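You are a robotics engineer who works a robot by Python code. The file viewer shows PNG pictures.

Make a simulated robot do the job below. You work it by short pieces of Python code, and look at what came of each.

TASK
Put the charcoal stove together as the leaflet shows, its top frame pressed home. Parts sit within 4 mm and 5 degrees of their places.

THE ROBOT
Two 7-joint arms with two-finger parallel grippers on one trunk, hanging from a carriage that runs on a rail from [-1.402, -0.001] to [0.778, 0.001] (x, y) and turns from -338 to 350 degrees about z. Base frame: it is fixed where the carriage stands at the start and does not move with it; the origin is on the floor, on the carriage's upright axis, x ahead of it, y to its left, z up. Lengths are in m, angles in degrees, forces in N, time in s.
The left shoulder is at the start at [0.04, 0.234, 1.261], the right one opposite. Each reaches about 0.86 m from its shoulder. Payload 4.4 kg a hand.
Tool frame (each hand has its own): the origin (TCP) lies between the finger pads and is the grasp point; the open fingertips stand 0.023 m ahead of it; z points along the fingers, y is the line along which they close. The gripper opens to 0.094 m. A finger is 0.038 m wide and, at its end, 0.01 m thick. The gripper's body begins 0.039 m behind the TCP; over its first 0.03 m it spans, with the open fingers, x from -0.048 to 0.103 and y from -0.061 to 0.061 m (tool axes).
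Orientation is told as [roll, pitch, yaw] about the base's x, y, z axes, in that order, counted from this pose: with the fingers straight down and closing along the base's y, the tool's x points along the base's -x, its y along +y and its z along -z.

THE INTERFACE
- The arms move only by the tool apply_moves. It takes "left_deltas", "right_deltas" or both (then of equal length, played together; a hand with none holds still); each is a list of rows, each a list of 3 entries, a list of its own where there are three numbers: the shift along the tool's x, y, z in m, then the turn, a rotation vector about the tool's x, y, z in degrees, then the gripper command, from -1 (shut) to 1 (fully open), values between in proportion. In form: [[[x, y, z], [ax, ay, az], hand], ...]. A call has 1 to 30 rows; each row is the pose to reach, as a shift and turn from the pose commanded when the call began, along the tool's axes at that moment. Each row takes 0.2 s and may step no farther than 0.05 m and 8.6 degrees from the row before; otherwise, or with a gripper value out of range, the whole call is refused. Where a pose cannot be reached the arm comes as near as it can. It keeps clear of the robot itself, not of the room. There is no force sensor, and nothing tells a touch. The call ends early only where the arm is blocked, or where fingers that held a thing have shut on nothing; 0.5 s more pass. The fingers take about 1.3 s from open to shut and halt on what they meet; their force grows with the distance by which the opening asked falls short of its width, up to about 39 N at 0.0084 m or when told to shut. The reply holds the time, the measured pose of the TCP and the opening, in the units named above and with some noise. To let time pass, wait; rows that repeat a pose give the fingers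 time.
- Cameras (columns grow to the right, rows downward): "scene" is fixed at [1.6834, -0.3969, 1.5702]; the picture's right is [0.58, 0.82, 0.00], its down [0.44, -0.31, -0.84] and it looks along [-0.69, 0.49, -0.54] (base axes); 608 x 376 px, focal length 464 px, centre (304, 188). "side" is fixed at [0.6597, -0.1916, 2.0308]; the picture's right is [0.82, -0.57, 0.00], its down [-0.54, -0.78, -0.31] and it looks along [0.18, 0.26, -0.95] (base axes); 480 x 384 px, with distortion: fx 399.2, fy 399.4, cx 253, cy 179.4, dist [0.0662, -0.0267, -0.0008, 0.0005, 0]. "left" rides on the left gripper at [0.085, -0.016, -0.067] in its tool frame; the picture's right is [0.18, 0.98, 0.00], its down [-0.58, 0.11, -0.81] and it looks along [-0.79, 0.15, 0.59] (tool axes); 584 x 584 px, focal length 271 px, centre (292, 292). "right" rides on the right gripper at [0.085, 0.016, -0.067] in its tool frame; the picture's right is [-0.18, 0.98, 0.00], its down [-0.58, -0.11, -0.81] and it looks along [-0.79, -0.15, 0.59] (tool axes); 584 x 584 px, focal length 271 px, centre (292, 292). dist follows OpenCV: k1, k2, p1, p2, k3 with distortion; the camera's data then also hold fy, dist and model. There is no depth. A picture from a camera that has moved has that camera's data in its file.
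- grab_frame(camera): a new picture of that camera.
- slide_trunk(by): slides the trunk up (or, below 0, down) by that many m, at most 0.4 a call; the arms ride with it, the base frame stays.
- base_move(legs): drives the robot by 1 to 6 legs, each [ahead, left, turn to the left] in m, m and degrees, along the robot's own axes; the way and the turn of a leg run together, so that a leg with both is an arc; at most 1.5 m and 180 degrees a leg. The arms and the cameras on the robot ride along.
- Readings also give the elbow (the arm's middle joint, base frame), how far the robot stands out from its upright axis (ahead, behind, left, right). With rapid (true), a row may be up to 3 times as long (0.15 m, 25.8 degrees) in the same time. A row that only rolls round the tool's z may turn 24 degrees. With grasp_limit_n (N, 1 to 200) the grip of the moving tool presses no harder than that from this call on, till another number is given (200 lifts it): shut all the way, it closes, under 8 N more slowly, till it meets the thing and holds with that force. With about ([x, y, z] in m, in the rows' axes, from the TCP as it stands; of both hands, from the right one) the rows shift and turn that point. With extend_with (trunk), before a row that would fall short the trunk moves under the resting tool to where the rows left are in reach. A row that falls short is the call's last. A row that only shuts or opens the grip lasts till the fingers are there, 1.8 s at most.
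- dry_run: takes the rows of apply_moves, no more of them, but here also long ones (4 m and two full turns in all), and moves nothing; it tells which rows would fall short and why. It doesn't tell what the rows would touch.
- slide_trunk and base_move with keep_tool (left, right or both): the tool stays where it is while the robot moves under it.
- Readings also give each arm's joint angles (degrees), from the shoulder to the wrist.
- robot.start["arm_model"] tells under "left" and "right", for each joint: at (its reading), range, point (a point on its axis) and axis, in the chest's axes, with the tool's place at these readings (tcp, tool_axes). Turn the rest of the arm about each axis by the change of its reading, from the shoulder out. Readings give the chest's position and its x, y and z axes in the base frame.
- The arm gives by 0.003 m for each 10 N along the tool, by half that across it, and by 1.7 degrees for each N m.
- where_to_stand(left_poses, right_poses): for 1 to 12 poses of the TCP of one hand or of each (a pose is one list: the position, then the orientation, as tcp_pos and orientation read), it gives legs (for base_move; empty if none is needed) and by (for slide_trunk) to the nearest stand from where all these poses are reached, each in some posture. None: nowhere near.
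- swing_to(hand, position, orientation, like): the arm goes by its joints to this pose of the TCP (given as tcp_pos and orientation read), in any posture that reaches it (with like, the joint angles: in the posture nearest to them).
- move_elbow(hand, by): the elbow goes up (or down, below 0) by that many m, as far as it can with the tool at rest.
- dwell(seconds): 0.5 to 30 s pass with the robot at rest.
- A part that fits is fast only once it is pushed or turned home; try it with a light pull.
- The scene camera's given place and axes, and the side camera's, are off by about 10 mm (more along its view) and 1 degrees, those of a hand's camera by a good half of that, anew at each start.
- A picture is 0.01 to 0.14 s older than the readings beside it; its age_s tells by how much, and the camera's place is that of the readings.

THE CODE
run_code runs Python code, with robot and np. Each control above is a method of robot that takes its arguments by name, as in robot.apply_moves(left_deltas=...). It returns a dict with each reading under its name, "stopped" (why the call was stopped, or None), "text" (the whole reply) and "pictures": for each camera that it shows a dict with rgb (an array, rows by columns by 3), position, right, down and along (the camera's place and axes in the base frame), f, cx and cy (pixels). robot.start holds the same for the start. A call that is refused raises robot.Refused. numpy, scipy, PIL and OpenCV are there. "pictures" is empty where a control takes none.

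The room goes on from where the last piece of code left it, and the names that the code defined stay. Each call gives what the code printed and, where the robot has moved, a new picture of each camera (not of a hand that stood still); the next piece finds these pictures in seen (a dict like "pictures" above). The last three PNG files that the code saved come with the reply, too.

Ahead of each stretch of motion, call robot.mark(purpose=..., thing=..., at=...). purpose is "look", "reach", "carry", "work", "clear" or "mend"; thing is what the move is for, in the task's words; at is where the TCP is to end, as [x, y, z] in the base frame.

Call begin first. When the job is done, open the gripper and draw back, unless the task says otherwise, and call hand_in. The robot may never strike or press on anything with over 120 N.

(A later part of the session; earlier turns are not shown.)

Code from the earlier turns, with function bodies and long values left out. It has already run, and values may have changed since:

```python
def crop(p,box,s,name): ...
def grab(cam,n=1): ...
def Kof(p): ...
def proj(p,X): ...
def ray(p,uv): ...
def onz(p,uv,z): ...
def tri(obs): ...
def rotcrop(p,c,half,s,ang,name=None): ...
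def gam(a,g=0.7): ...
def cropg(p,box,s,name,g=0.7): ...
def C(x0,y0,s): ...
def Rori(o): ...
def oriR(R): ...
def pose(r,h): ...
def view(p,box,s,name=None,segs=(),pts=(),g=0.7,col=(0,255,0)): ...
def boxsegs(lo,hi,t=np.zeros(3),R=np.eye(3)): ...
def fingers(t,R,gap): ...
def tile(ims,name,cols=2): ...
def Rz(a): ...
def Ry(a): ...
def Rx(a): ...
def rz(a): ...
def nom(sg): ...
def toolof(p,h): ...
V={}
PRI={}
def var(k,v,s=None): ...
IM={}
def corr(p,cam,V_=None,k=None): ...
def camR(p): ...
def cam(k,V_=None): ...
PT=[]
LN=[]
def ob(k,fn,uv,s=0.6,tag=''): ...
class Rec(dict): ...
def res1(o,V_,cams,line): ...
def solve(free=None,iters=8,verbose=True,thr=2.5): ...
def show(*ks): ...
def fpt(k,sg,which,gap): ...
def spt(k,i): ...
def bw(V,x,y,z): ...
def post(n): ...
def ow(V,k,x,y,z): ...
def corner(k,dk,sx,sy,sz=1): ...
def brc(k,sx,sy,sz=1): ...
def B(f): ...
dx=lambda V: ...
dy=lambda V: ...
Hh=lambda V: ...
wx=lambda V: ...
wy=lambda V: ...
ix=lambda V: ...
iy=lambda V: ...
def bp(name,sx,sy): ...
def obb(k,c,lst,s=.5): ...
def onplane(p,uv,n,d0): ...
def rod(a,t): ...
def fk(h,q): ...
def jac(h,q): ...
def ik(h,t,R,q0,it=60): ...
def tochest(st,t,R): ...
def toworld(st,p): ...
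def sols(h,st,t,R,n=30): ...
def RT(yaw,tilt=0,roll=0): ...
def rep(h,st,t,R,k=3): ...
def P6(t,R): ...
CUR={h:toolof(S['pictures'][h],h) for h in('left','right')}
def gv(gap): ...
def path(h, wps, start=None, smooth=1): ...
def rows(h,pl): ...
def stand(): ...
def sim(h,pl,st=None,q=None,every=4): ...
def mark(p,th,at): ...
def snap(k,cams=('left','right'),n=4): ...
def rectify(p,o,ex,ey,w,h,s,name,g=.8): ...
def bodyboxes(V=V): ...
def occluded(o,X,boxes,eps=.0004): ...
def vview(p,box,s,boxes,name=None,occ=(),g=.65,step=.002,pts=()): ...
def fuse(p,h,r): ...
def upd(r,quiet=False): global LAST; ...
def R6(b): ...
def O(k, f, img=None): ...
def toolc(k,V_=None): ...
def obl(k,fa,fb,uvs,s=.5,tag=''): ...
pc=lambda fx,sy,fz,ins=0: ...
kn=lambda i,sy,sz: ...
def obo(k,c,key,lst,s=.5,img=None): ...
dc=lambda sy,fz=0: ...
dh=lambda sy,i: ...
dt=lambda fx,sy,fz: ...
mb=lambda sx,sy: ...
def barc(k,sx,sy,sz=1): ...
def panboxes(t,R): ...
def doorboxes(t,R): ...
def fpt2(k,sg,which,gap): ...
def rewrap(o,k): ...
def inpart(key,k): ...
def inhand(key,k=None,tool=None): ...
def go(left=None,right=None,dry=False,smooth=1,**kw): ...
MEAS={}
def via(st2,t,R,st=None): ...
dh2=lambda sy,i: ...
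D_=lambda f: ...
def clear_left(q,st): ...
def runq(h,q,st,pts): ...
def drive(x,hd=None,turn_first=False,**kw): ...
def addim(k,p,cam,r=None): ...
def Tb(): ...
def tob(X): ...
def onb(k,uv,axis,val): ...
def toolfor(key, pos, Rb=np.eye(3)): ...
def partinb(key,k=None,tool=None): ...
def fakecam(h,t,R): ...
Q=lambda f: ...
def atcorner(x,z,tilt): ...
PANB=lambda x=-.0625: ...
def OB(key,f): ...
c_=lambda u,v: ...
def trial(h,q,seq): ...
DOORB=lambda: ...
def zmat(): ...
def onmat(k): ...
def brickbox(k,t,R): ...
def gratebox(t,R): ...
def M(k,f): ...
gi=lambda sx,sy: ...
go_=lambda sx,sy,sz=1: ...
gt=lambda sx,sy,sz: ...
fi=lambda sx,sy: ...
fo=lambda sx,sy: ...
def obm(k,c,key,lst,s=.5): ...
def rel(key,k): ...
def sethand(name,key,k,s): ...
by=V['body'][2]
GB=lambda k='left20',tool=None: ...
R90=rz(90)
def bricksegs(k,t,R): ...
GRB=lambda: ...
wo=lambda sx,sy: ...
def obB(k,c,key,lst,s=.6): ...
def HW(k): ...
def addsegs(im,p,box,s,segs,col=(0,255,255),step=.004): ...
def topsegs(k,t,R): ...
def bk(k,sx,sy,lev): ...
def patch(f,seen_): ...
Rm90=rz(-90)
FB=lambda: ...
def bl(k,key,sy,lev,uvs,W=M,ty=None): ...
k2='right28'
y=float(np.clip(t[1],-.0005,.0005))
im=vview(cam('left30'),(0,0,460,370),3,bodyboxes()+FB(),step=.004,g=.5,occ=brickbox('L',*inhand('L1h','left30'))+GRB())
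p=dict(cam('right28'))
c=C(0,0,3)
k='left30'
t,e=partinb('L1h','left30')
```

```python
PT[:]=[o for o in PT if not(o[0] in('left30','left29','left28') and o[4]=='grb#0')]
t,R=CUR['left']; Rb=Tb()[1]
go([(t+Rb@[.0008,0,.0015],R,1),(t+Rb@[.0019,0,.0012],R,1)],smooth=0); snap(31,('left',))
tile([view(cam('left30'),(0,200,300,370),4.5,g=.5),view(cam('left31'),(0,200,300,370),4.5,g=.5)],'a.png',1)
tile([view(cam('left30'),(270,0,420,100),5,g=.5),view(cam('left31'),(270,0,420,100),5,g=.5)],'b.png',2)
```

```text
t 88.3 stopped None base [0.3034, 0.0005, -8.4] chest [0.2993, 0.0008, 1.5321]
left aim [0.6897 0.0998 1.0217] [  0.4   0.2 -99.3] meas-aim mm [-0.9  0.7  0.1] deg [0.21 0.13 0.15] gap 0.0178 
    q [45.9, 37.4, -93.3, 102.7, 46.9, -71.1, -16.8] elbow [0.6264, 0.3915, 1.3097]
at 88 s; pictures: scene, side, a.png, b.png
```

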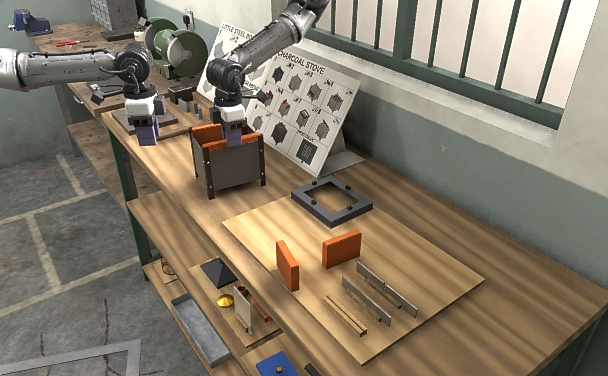

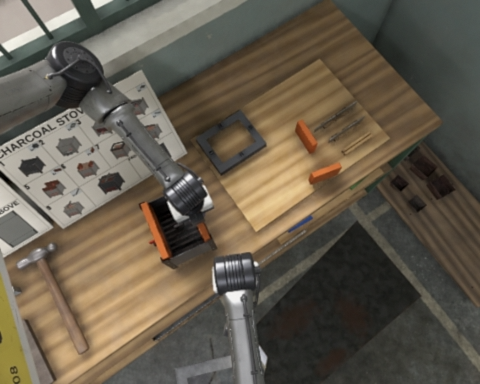

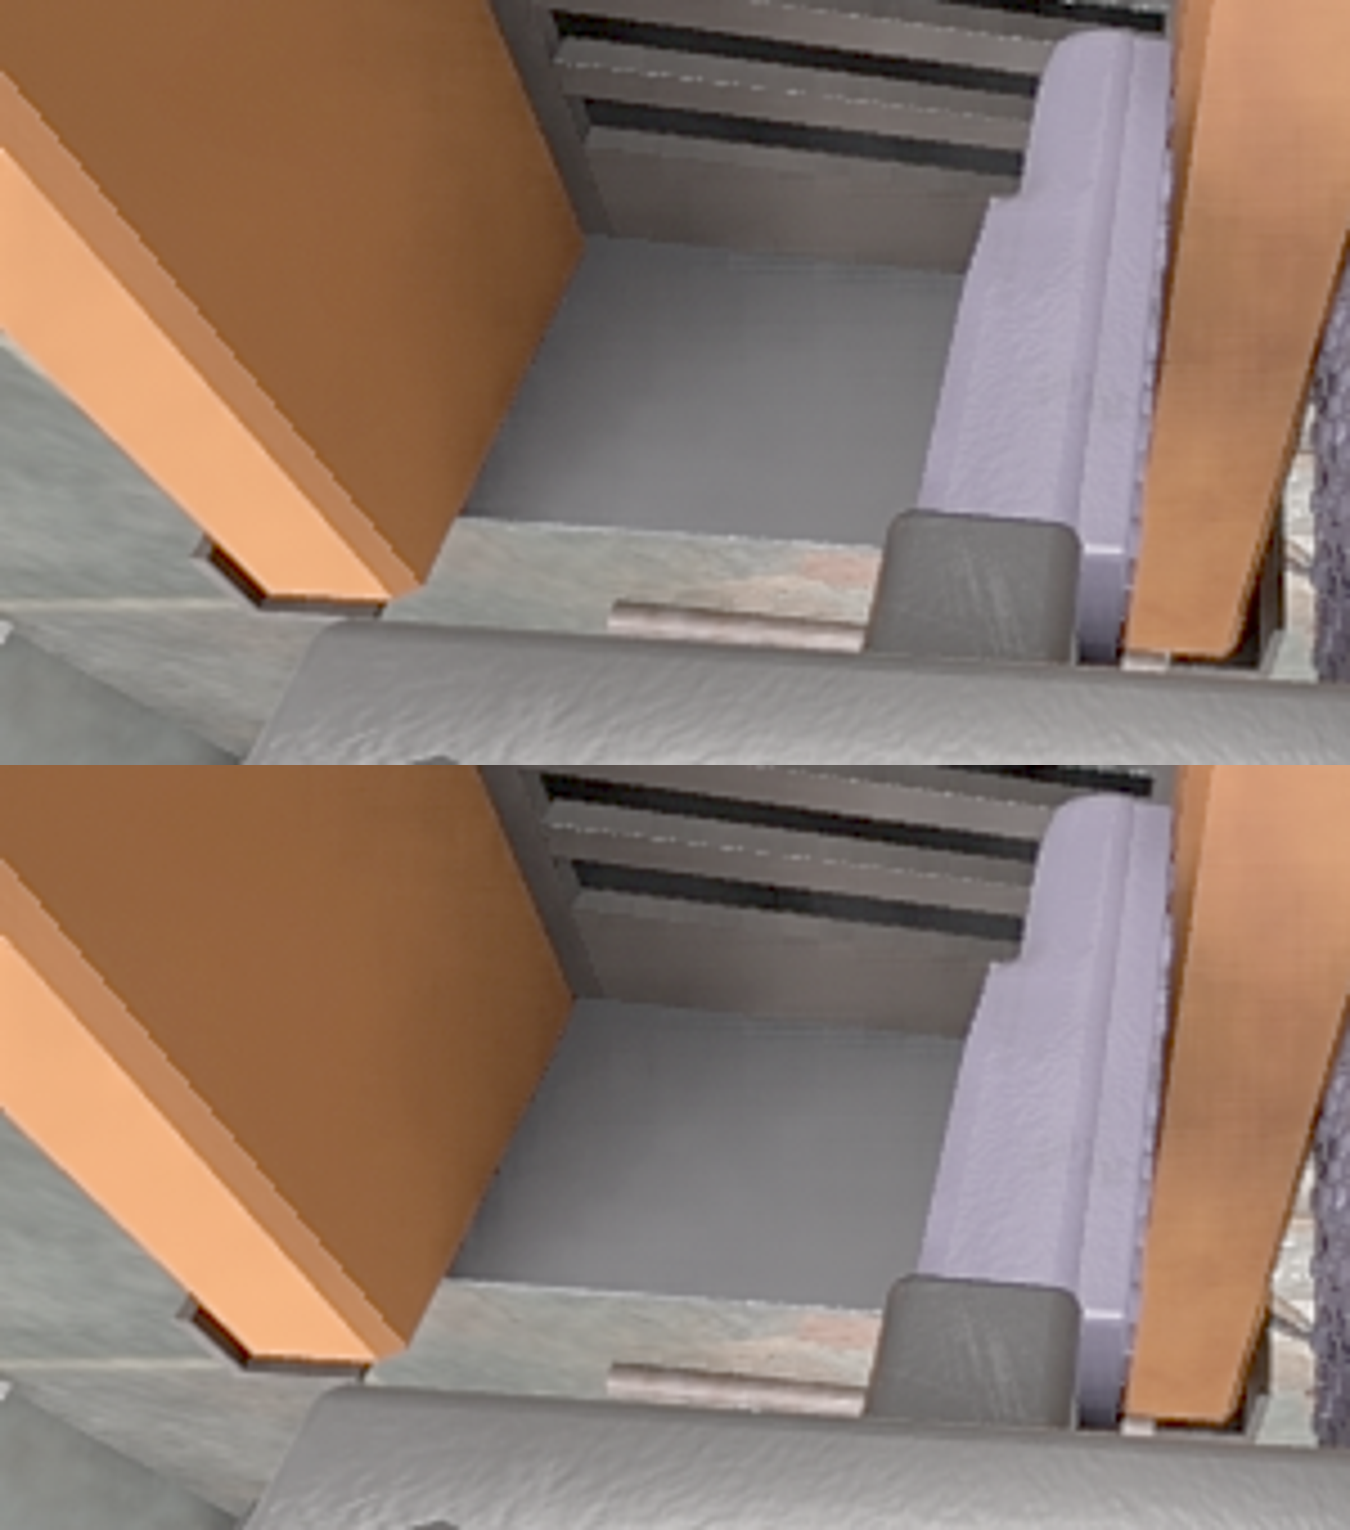

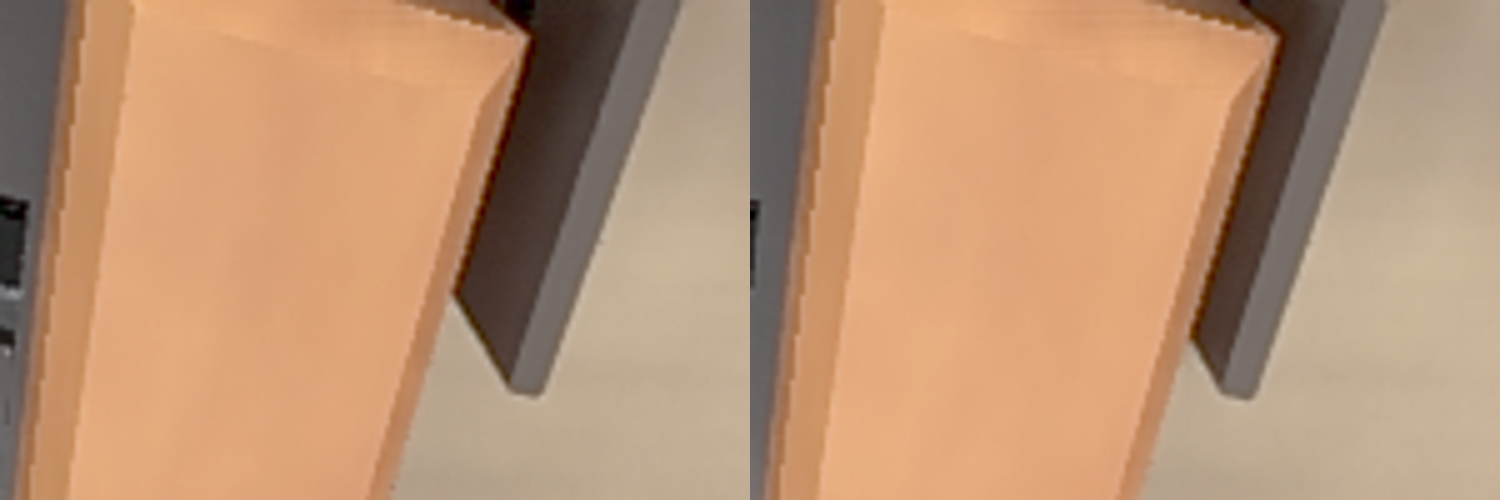

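```python
mark('clear','long brick',[.72,.13,1.075])
go([(None,None,1,gv(.038))],smooth=0); snap(32,('left',))
l0=CUR['left'][0]; CUR['right']=MEAS['right']
go([(l0+[0,0,.03],None,2),([.72,.13,1.075],RT(-96),4)],[([.70,-.085,1.07],RT(20),6)]); snap(33,('left','right'))
mark('reach','short bricks',[1.098,.141,.939])
drive(.66)
t2,_=onmat('S2'); t1,_=onmat('S1')
go([(t2+[0,0,.135],RT(V['S2'][2]-180),5)],[(t1+[-.01,-.05,.16],RT(V['S1'][2]),5)]); snap(34,('left','right'))
BB=lambda:brickbox('L',bw(V,.0555,0,.091),Tb()[1]@R90); FB=lambda:brickbox('L',bw(V,-.0553,0,.091),Tb()[1]@R90)
vview(cam('left33'),(0,60,330,370),4,bodyboxes()+FB()+BB(),'c.png',step=.004,g=.5,occ=GRB())
view(cam('left34'),(180,30,400,300),4,'a.png',segs=topsegs('S',*onmat('S2')))
view(cam('right34'),(300,0,520,270),4,'b.png',segs=topsegs('S',*onmat('S1')))
```

```text
t 89.2 stopped None base [0.3034, 0.0005, -8.4] chest [0.2995, 0.0008, 1.5322]
left aim [0.6897 0.0998 1.0217] [  0.4   0.2 -99.3] meas-aim mm [ 0.1 -0.5 -0.5] deg [0.27 0.19 0.2 ] gap 0.0374 
    q [45.9, 37.3, -93.2, 102.5, 47.0, -71.1, -16.9] elbow [0.6261, 0.3935, 1.3091]
t 91.1 stopped None base [0.3034, 0.0005, -8.4] chest [0.2995, 0.0008, 1.532]
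left aim [0.72  0.13  1.075] [  0.   0. -96.] meas-aim mm [-0.3  0.9  0.2] deg [ 0.28 -0.34  0.26] gap 0.0374 
    q [50.1, 43.4, -89.7, 107.7, 52.8, -74.3, -17.9] elbow [0.6273, 0.4273, 1.3422]
right aim [ 0.7   -0.085  1.07 ] [ 0.  0. 20.] meas-aim mm [ 0.1 -0.8  1.4] deg [-0.37  0.02 -0.13] gap 0.0357 
    q [33.9, 16.7, -67.2, 95.3, 37.4, -94.3, 37.1] elbow [0.5086, -0.3468, 1.233]
left [1.078  0.131  1.0759] [  0.34   0.32 -95.84] read [1.0785, 0.1317, 1.0762] gap 0.0374 
    q [50.1, 43.4, -89.7, 107.7, 52.8, -74.3, -18.0] elbow [0.9865, 0.4273, 1.3419]
right [ 1.0589 -0.0855  1.0709] [-0.31  0.15 20.05] read [1.0588, -0.0848, 1.0711] gap 0.0357 
    q [33.9, 16.7, -67.3, 95.3, 37.4, -94.3, 37.1] elbow [0.8651, -0.3476, 1.238]
t 93.6 stopped None base [0.6562, -0.0031, -8.2] chest [0.6577, 0.001, 1.532]
t 95.3 stopped None base [0.6567, -0.0031, -8.2] chest [0.658, 0.0011, 1.532]
left aim [1.0977 0.1416 0.9934] [  0.    0.  -95.7] meas-aim mm [ 0.6 -0.4 -1.8] deg [-0.2   0.03 -0.16] gap 0.0374 
    q [45.2, 38.8, -90.6, 91.8, 51.6, -64.3, -25.5] elbow [0.9842, 0.4013, 1.3138]
right aim [ 1.0612 -0.0358  1.0184] [  0.    0.  -13.1] meas-aim mm [-0.4  0.6 -1.3] deg [-0.23 -0.03  0.03] gap 0.0357 
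    q [26.9, 6.3, -62.0, 82.5, 26.4, -90.7, 63.7] elbow [0.8437, -0.2774, 1.2002]
at 95 s; pictures: scene, right, left, side, c.png, a.png, b.png
```

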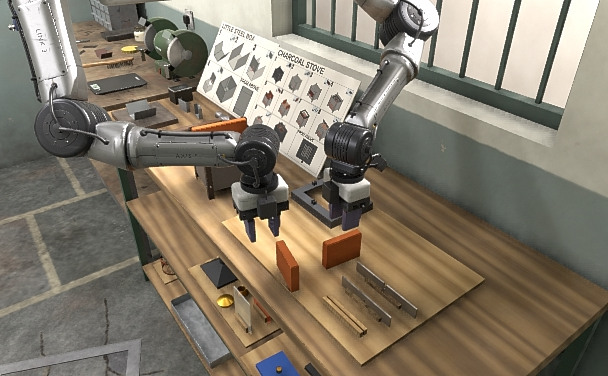

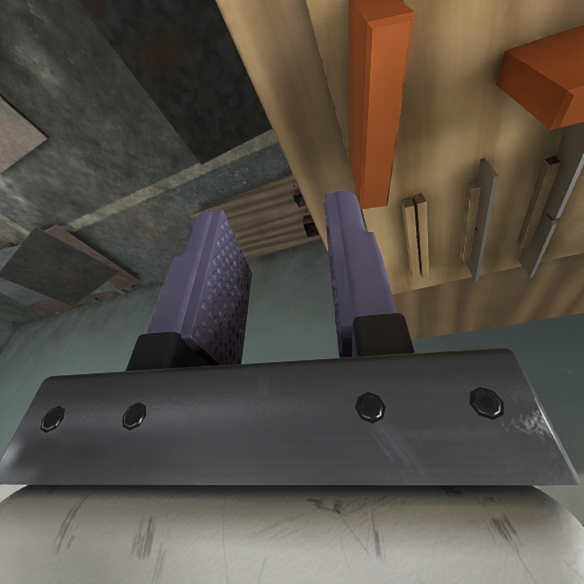

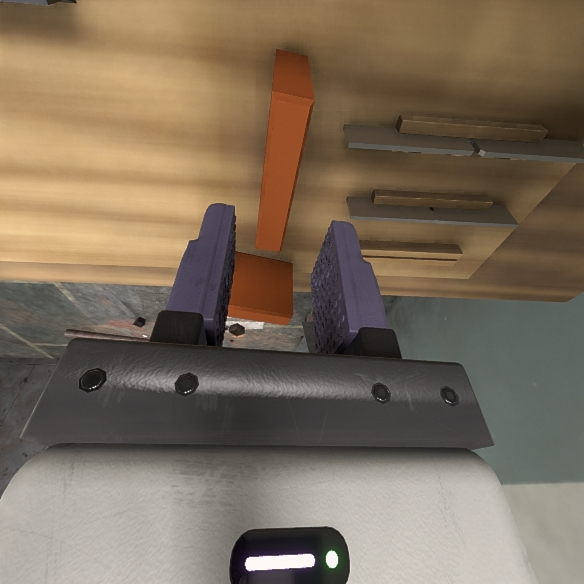

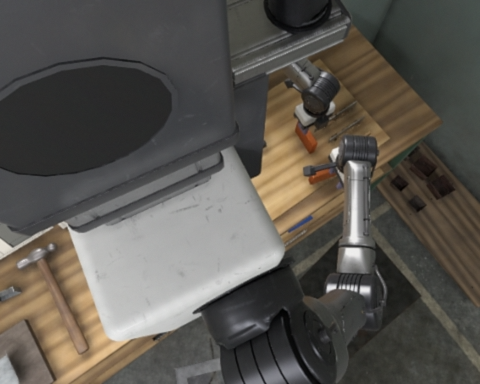

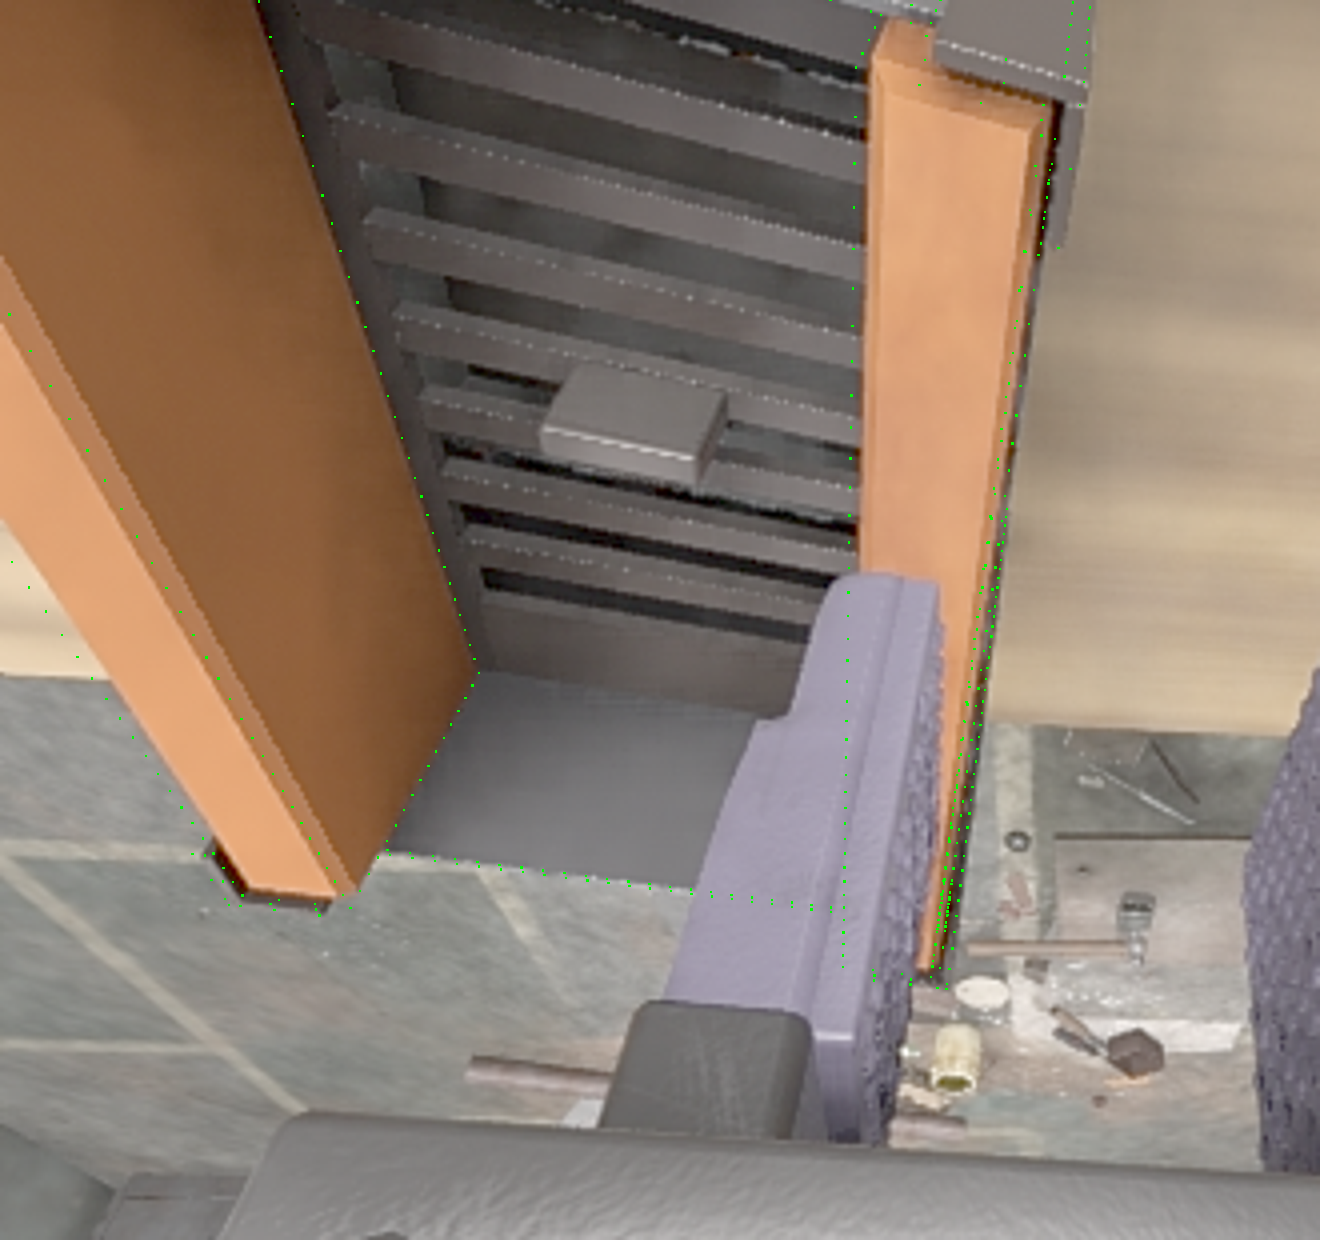

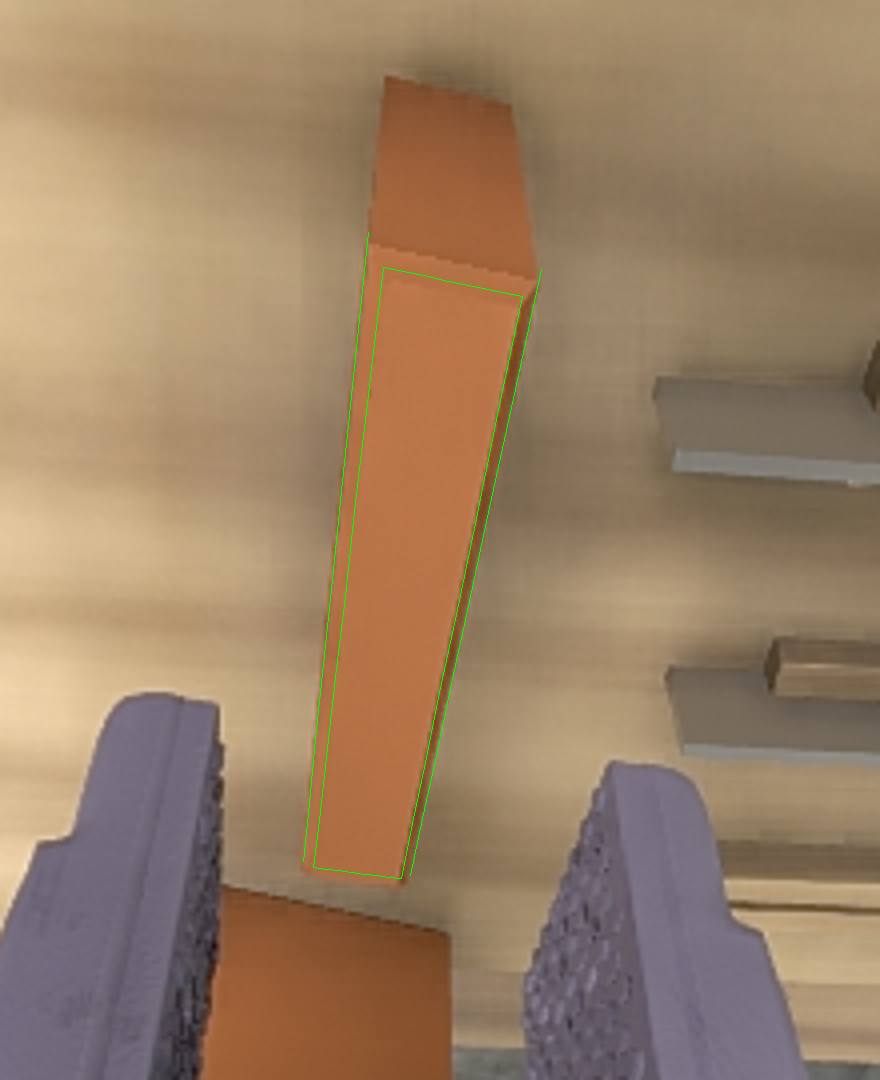

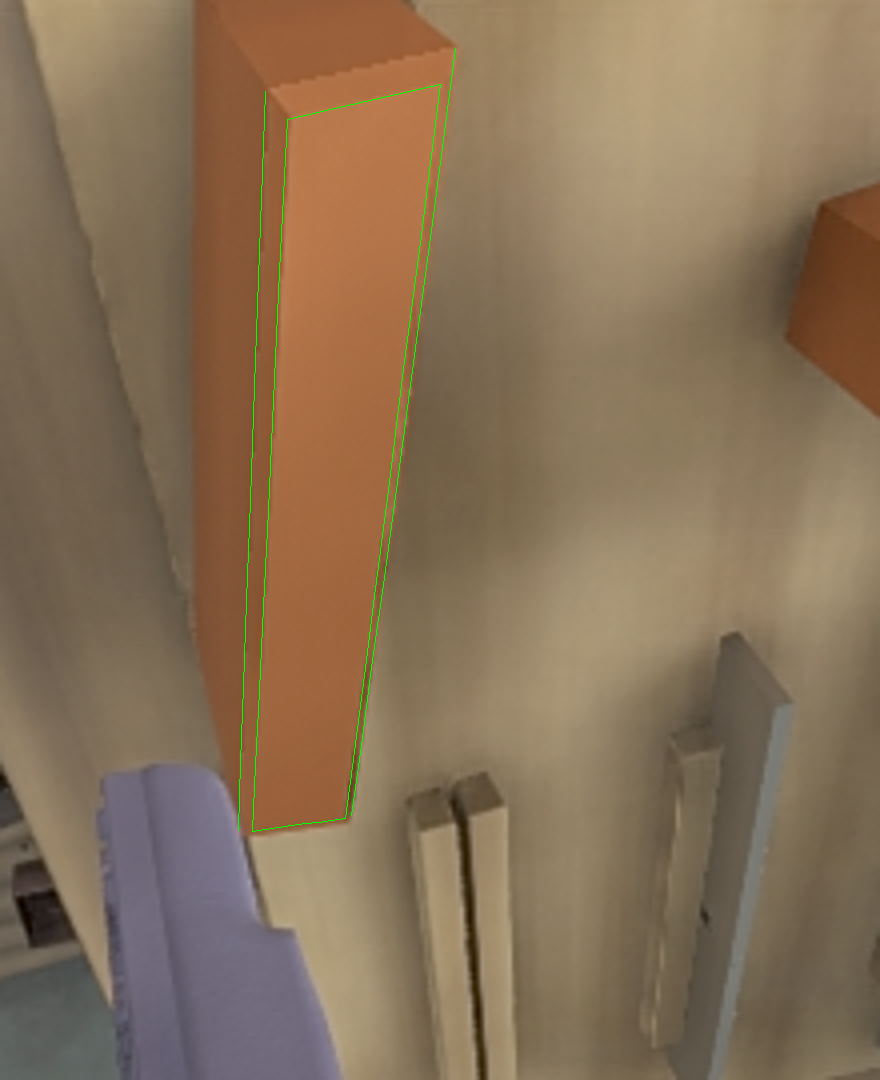

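```python
var('Bb',[.0555,0,.091,0,0,90],np.array([.002,.001,.001,.2,.05,.5]))
c=C(0,60,4); k='left33'
obb(k,c,[('pt',1,1,(1090,83)),('ptx',1,1,(935,40)),('pty',1,1,(1063,252)),('pt',-1,-1,(240,905)),('ptx',-1,-1,(324,916)),('pty',-1,-1,(203,855)),('pt',1,-1,(945,985))],.6)
obB(k,c,'Bb',[(bk('L',1,1,3),(884,86)),(bk('L',1,1,2),(872,55)),(bk('L',1,-1,3),(1030,130)),(bk('L',1,-1,2),(1052,106))]); bl(k,'Bb',1,2,[c(859,570)],OB,'L')
obB(k,c,'Fb',[(bk('L',-1,1,3),(248,888)),(bk('L',-1,-1,3),(337,898))]); bl(k,'Fb',-1,3,[c(0,321)],OB,'L'); bl(k,'Fb',-1,2,[c(0,252)],OB,'L'); bl(k,'Fb',-1,1,[c(256,0),c(477,668)],OB,'L'); bl(k,'Fb',1,3,[c(0,519)],OB,'L')
c=C(180,30,4); k='left34'
obm(k,c,'S2',[(bk('S',1,1,1),(385,74)),(bk('S',1,-1,1),(514,105)),(bk('S',1,1,2),(368,242)),(bk('S',1,-1,2),(541,280)),(bk('S',1,1,3),(383,276)),(bk('S',1,-1,3),(522,307)),(bk('S',-1,1,3),(313,875)),(bk('S',-1,-1,3),(402,886))])
for f,uv in [(barc('bar1',-1,1),(674,449)),(barc('bar1',-1,-1),(672,470)),(barc('bar1',-1,1,0),(657,378)),(barc('bar2',-1,1),(682,744)),(barc('bar2',-1,-1),(682,756)),(barc('bar2',-1,1,0),(668,666))]: ob(k,f,c(*uv),.5,'bar')
c=C(300,0,4); k='right34'
obm(k,c,'S1',[(bk('S',-1,-1,2),(271,93)),(bk('S',-1,1,2),(457,47)),(bk('S',-1,-1,3),(293,121)),(bk('S',-1,1,3),(442,85)),(bk('S',1,-1,3),(257,837)),(bk('S',1,1,3),(350,824))])
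for f,uv in [(barc('bar2',-1,-1),(776,707)),(barc('bar2',-1,1),(795,701)),(barc('bar2',-1,-1,0),(720,636)),(barc('bar2',-1,1,0),(738,631))]: ob(k,f,c(*uv),.5,'bar')
solve(thr=3.6); show('Fb','Bb','brd','S1','S2','bar1','bar2','bard','i_left34','i_right34')
CUR['left']=toolc('left34'); CUR['right']=toolc('right34')
t2,_=onmat('S2'); gL=t2+[0,0,.0798]; RL=RT(V['S2'][2]-180)
mark('reach','short brick',gL)
go([(gL+[0,0,.02],RL,2,gv(.03)),(gL,RL,3)]); snap(35,('left',))
addsegs(view(cam('left35'),(180,60,400,360),4),cam('left35'),(180,60),4,topsegs('S',*onmat('S2'))).save('a.png')
```

```text
rms 0.79 1475
  big left10 ob-1,-1 [ 1.7 -0.5]
  big right11 gto-1,-1 [ 1.5 -0.7]
  big right20 grh#5 [-2.  -0.2]
  big left24 L1l [2.]
Fb [-0.055   0.001   0.091  -0.438   0.0156 89.9455] +- [0.0002 0.0003 0.0003 0.1734 0.0487 0.0979]
Bb [ 0.0557  0.0006  0.0905 -0.0106  0.004  89.9564] +- [0.0004 0.0003 0.0009 0.1978 0.0498 0.2437]
brd [0.0791 0.0453 0.0091 0.069 ] +- [0.0001 0.0002 0.     0.0002]
S1 [  1.0715   0.0144 -12.846 ] +- [0.0005 0.0004 0.1648]
S2 [ 1.0976  0.1409 84.3274] +- [0.0004 0.0004 0.1897]
bar1 [1.225  0.1508 0.7031] +- [0.0004 0.0005 0.268 ]
bar2 [1.2256 0.096  0.7895] +- [0.0005 0.0005 0.3954]
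bard [0.0852 0.07   0.0015 0.026 ] +- [0.0003 0.0004 0.0001 0.0003]
i_left34 [ 0.     -0.0003 -0.0006 -0.0136 -0.0297 -0.0281] +- [0.0004 0.0004 0.0006 0.0808 0.0907 0.0913]
i_right34 [-0.0004 -0.     -0.0002  0.0323  0.0165  0.0185] +- [0.0005 0.0006 0.0006 0.0927 0.0896 0.0926]
t 96.8 stopped None base [0.6567, -0.0031, -8.2] chest [0.6581, 0.0011, 1.5319]
left aim [1.0976 0.1409 0.9382] [  0.    0.  -95.7] meas-aim mm [-0.2  0.8 -0.2] deg [ 0.29 -0.12  0.38] gap 0.0297 
    q [41.6, 34.2, -91.0, 81.4, 49.9, -58.8, -27.8] elbow [0.9688, 0.3785, 1.2862]
at 97 s; pictures: scene, left, side, a.png
```

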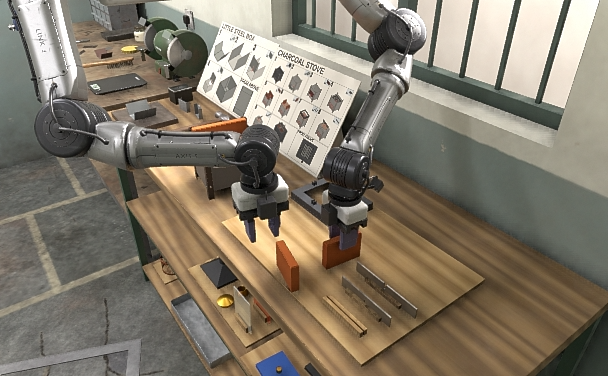

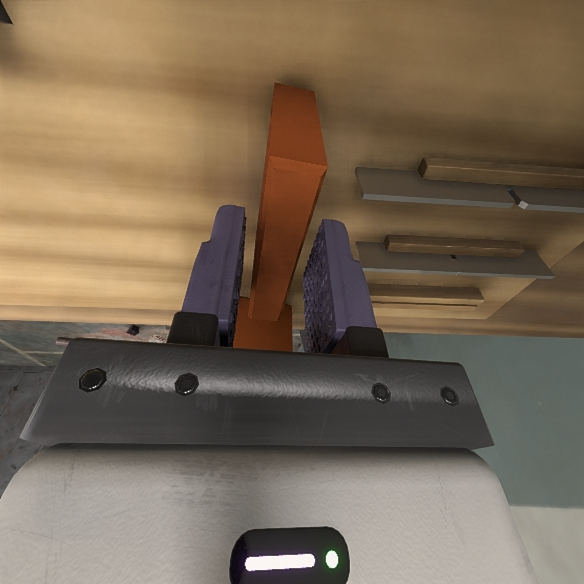

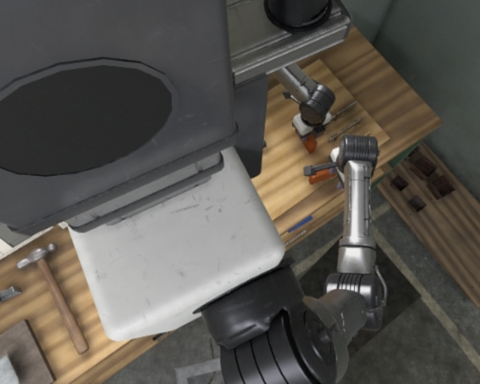

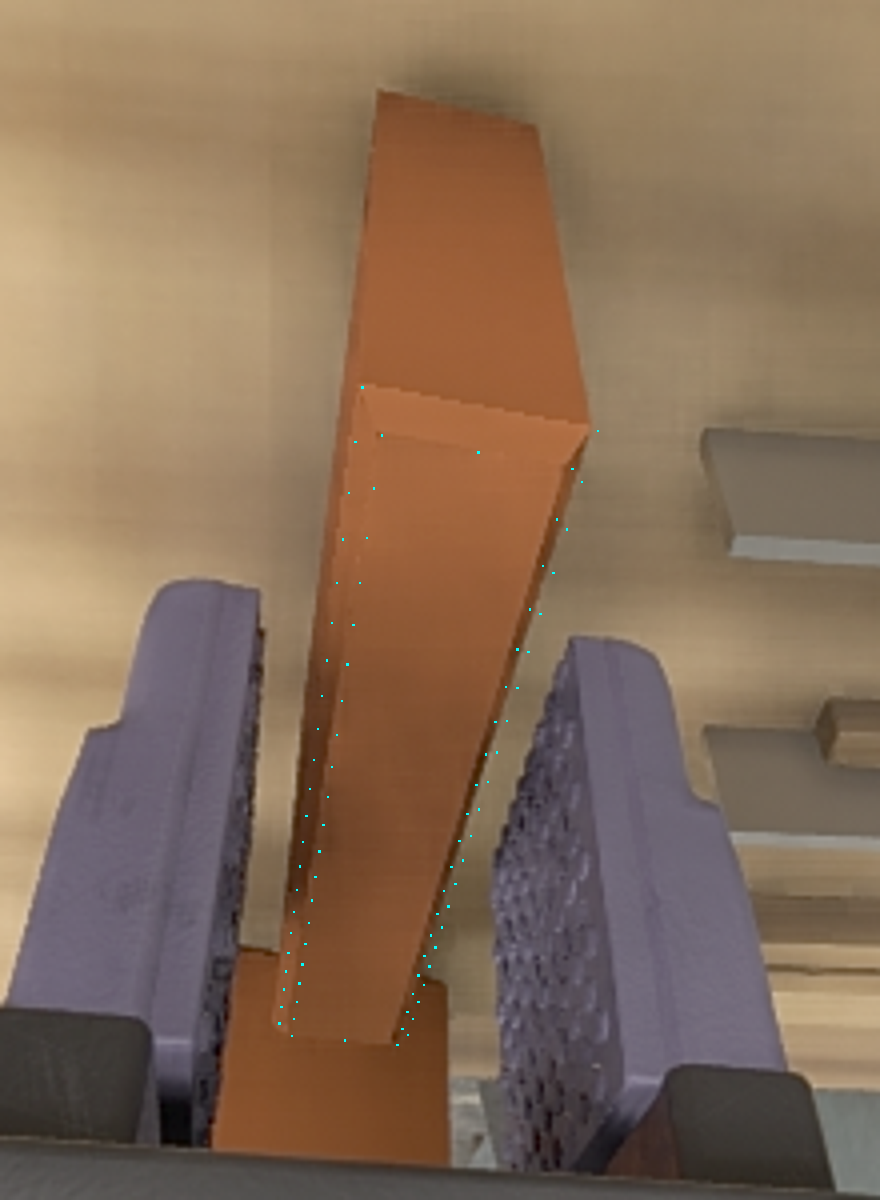

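```python
go([(None,None,1,-1),(None,None,1)],smooth=0)
var('S2h',[0,0,-.0798,0,0,0],np.array([.001,.0005,.0007,.3,1,.5])); var('S1h',[0,0,-.0798,0,0,0],np.array([.001,.0005,.0007,.3,1,.5]))
SA=(.28,stand()[1],stand()[2])
tl,Rl=via(SA,*toolfor('S2h',[0,.066,.180])); l0=CUR['left'][0]
t1,_=onmat('S1'); gR=t1+[0,0,.0798]; RR=RT(V['S1'][2])
Lw=[(l0+[0,0,.012],None,2),(l0+[-.015,.025,.09],RT(-75),4),(tl,Rl,9)]
Rw=[(None,None,6),(gR+[0,0,.03],RR,5,gv(.03)),(gR,RR,4)]
go(Lw,Rw,dry=True)
mark('reach','short brick',gR)
go(Lw,Rw); snap(36,('left','right'))
addsegs(view(cam('right36'),(180,60,400,360),4),cam('right36'),(180,60),4,topsegs('S',*onmat('S1'))).save('a.png')
```

```text
t 98.0 stopped None base [0.6567, -0.0031, -8.2] chest [0.6581, 0.0011, 1.5319]
left aim [1.0976 0.1409 0.9382] [  0.    0.  -95.7] meas-aim mm [-0.3  0.7 -0.1] deg [ 0.27 -0.13  0.37] gap 0.0176 
    q [41.5, 34.2, -91.0, 81.4, 49.9, -58.8, -27.8] elbow [0.9688, 0.3785, 1.2862]
left 16 max step 0.021 7.3
   left 3 True [1.092 0.15  0.979] [ 43.  39. -89.  91.  50. -64. -19.] [0.97 0.41 1.3 ]
   left 7 True [1.072 0.167 1.042] [ 41.  46. -83. 105.  49. -72.   7.] [0.95 0.45 1.32]
   left 11 True [1.045 0.171 1.078] [ 37.  50. -76. 115.  48. -79.  39.] [0.93 0.47 1.32]
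   left 15 True [1.021 0.174 1.11 ] [ 33.  52. -71. 123.  47. -84.  66.] [0.92 0.48 1.32]
right 16 max step 0.014 0.1
   right 3 True [ 1.061 -0.035  1.017] [ 27.   6. -62.  82.  26. -91.  64.] [ 0.84 -0.28  1.2 ]
   right 7 True [ 1.064 -0.02   1.002] [ 27.   4. -63.  78.  26. -88.  63.] [ 0.85 -0.26  1.2 ]
   right 11 True [1.071 0.014 0.964] [ 28.  -3. -64.  64.  24. -80.  62.] [ 0.85 -0.22  1.21]
   right 15 True [1.071 0.014 0.938] [ 28.  -5. -64.  57.  24. -75.  60.] [ 0.85 -0.2   1.21]
every row is in reach
t 101.7 stopped None base [0.6567, -0.0031, -8.2] chest [0.6581, 0.0011, 1.5318]
left aim [1.0209 0.1744 1.1104] [ 0.   0.  -9.1] meas-aim mm [-0.9  0.1  2. ] deg [ 0.43 -0.09  0.3 ] gap 0.0176 
    q [33.5, 52.0, -71.4, 123.1, 47.2, -85.0, 66.8] elbow [0.9168, 0.4804, 1.3252]
right aim [1.0715 0.0144 0.9382] [  0.    0.  -12.8] meas-aim mm [0.9 1.1 1.8] deg [ 0.29 -0.01 -0.23] gap 0.0297 
    q [27.4, -5.0, -63.7, 57.4, 23.1, -75.5, 60.3] elbow [0.852, -0.202, 1.2101]
at 102 s; pictures: scene, right, left, side, a.png
```

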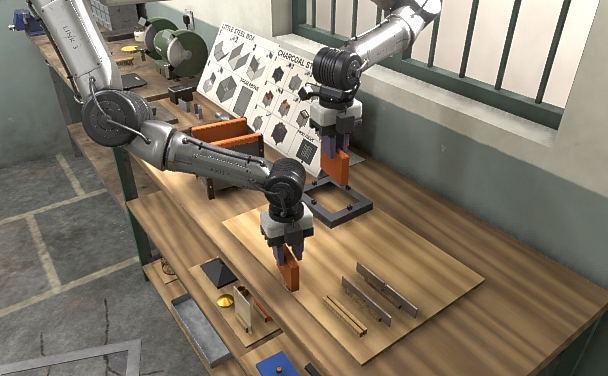

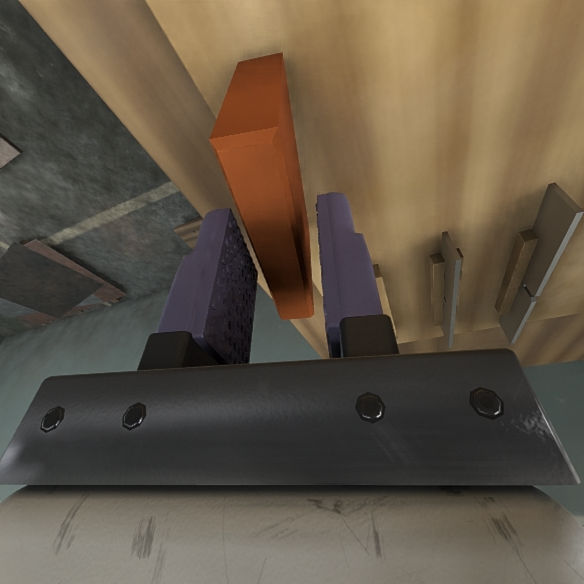

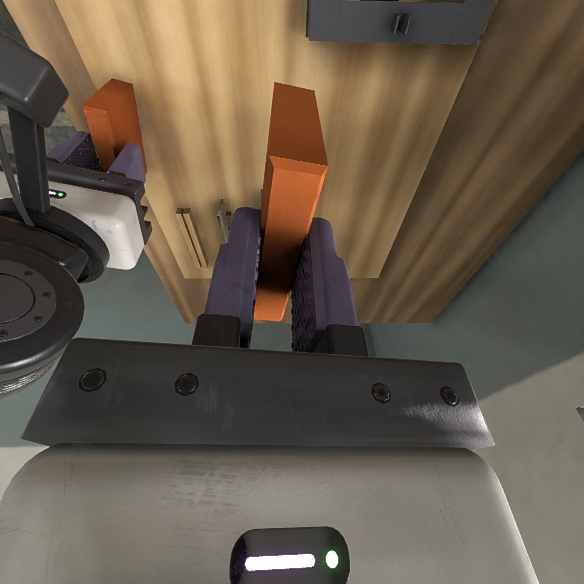

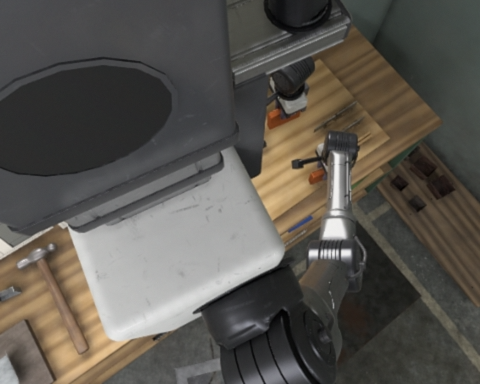

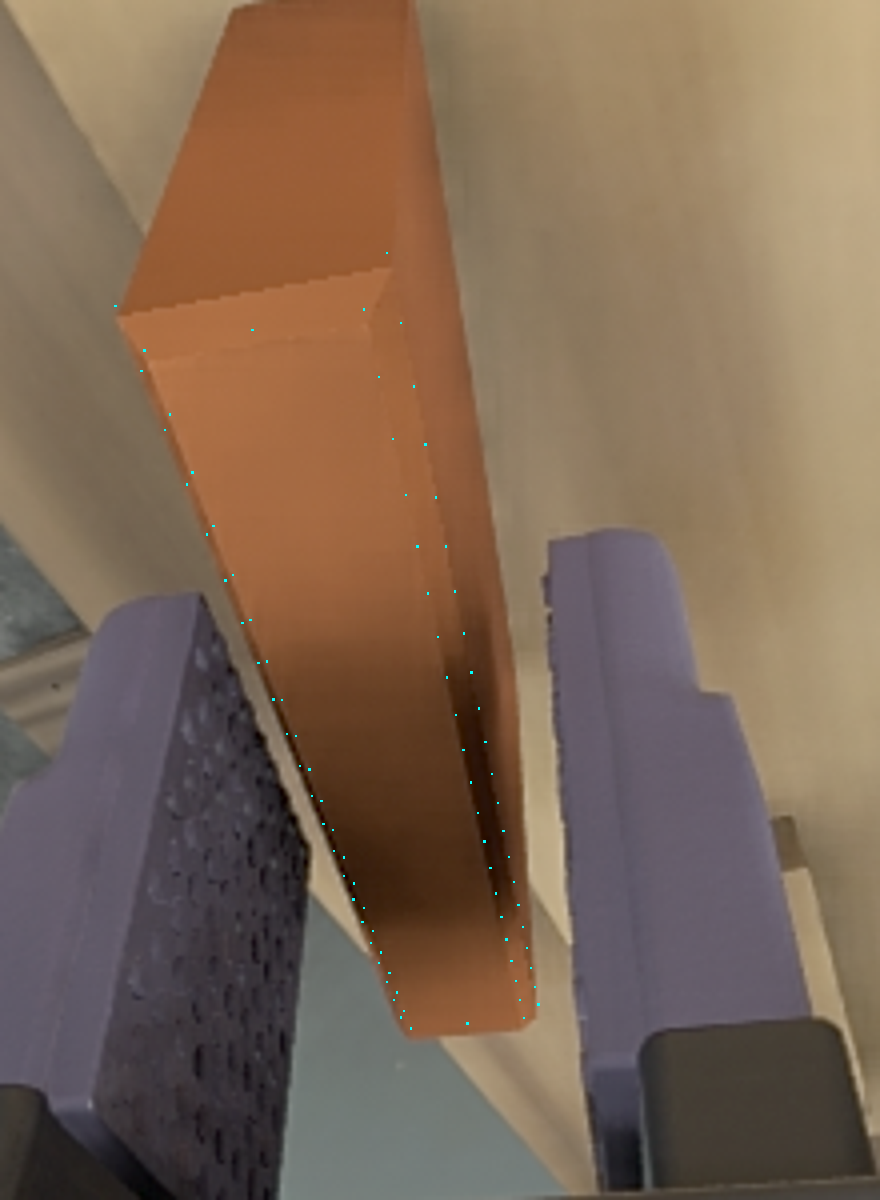

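```python
go(right=[(None,None,1,-1),(None,None,1)],smooth=0)
r0=CUR['right'][0]; tr,Rr=via(SA,[.615,-.045,1.105],RT(by))
mark('carry','short bricks',toolfor('S2h',[0,.0703,.091])[0])
go(right=[(r0+[0,0,.012],None,2),(tr,Rr,6)])
drive(.28); snap(37,('left','right','scene'))
ST=lambda:bodyboxes()+FB()+BB()
im=vview(cam('left37'),(0,0,400,370),3.4,ST(),step=.004,g=.55,occ=brickbox('S',*inhand('S2h','left37'))+GRB())
addsegs(im,cam('left37'),(0,0),3.4,topsegs('S',*inhand('S2h','left37'))).save('a.png')
im=vview(cam('right37'),(184,0,584,370),3.4,ST(),step=.004,g=.55,occ=brickbox('S',*inhand('S1h','right37'))+GRB())
addsegs(im,cam('right37'),(184,0),3.4,topsegs('S',*inhand('S1h','right37'))).save('b.png')
```

```text
t 102.8 stopped None base [0.6567, -0.0031, -8.2] chest [0.658, 0.001, 1.5318]
right aim [1.0715 0.0144 0.9382] [  0.    0.  -12.8] meas-aim mm [0.7 0.9 1.6] deg [ 0.3   0.04 -0.23] gap 0.0173 
    q [27.4, -4.9, -63.7, 57.4, 23.1, -75.5, 60.3] elbow [0.8495, -0.2029, 1.2098]
t 105.0 stopped None base [0.6567, -0.0031, -8.2] chest [0.658, 0.0011, 1.5319]
right aim [ 0.9917 -0.045   1.1049] [ 0.   0.  -9.1] meas-aim mm [-1.  -1.6  2.2] deg [ 0.38 -0.1  -0.27] gap 0.0173 
    q [24.0, 12.8, -62.3, 108.6, 28.5, -106.7, 69.6] elbow [0.8189, -0.3145, 1.2006]
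left [0.6438 0.1736 1.1116] [ 0.48 -0.06 -8.72] read [0.6441, 0.1738, 1.1117] gap 0.0176 
    q [33.5, 52.0, -71.4, 122.9, 47.2, -84.9, 66.7] elbow [0.5427, 0.4769, 1.3271]
right [ 0.6145 -0.0455  1.1072] [ 0.44 -0.06 -9.38] read [0.6143, -0.0449, 1.1064] gap 0.0173 
    q [24.1, 12.8, -62.3, 108.4, 28.5, -106.6, 69.5] elbow [0.4394, -0.3166, 1.1993]
t 107.5 stopped None base [0.2792, 0.0023, -8.0] chest [0.281, 0.0006, 1.5326]
at 108 s; pictures: scene, right, left, side, a.png, b.png
```

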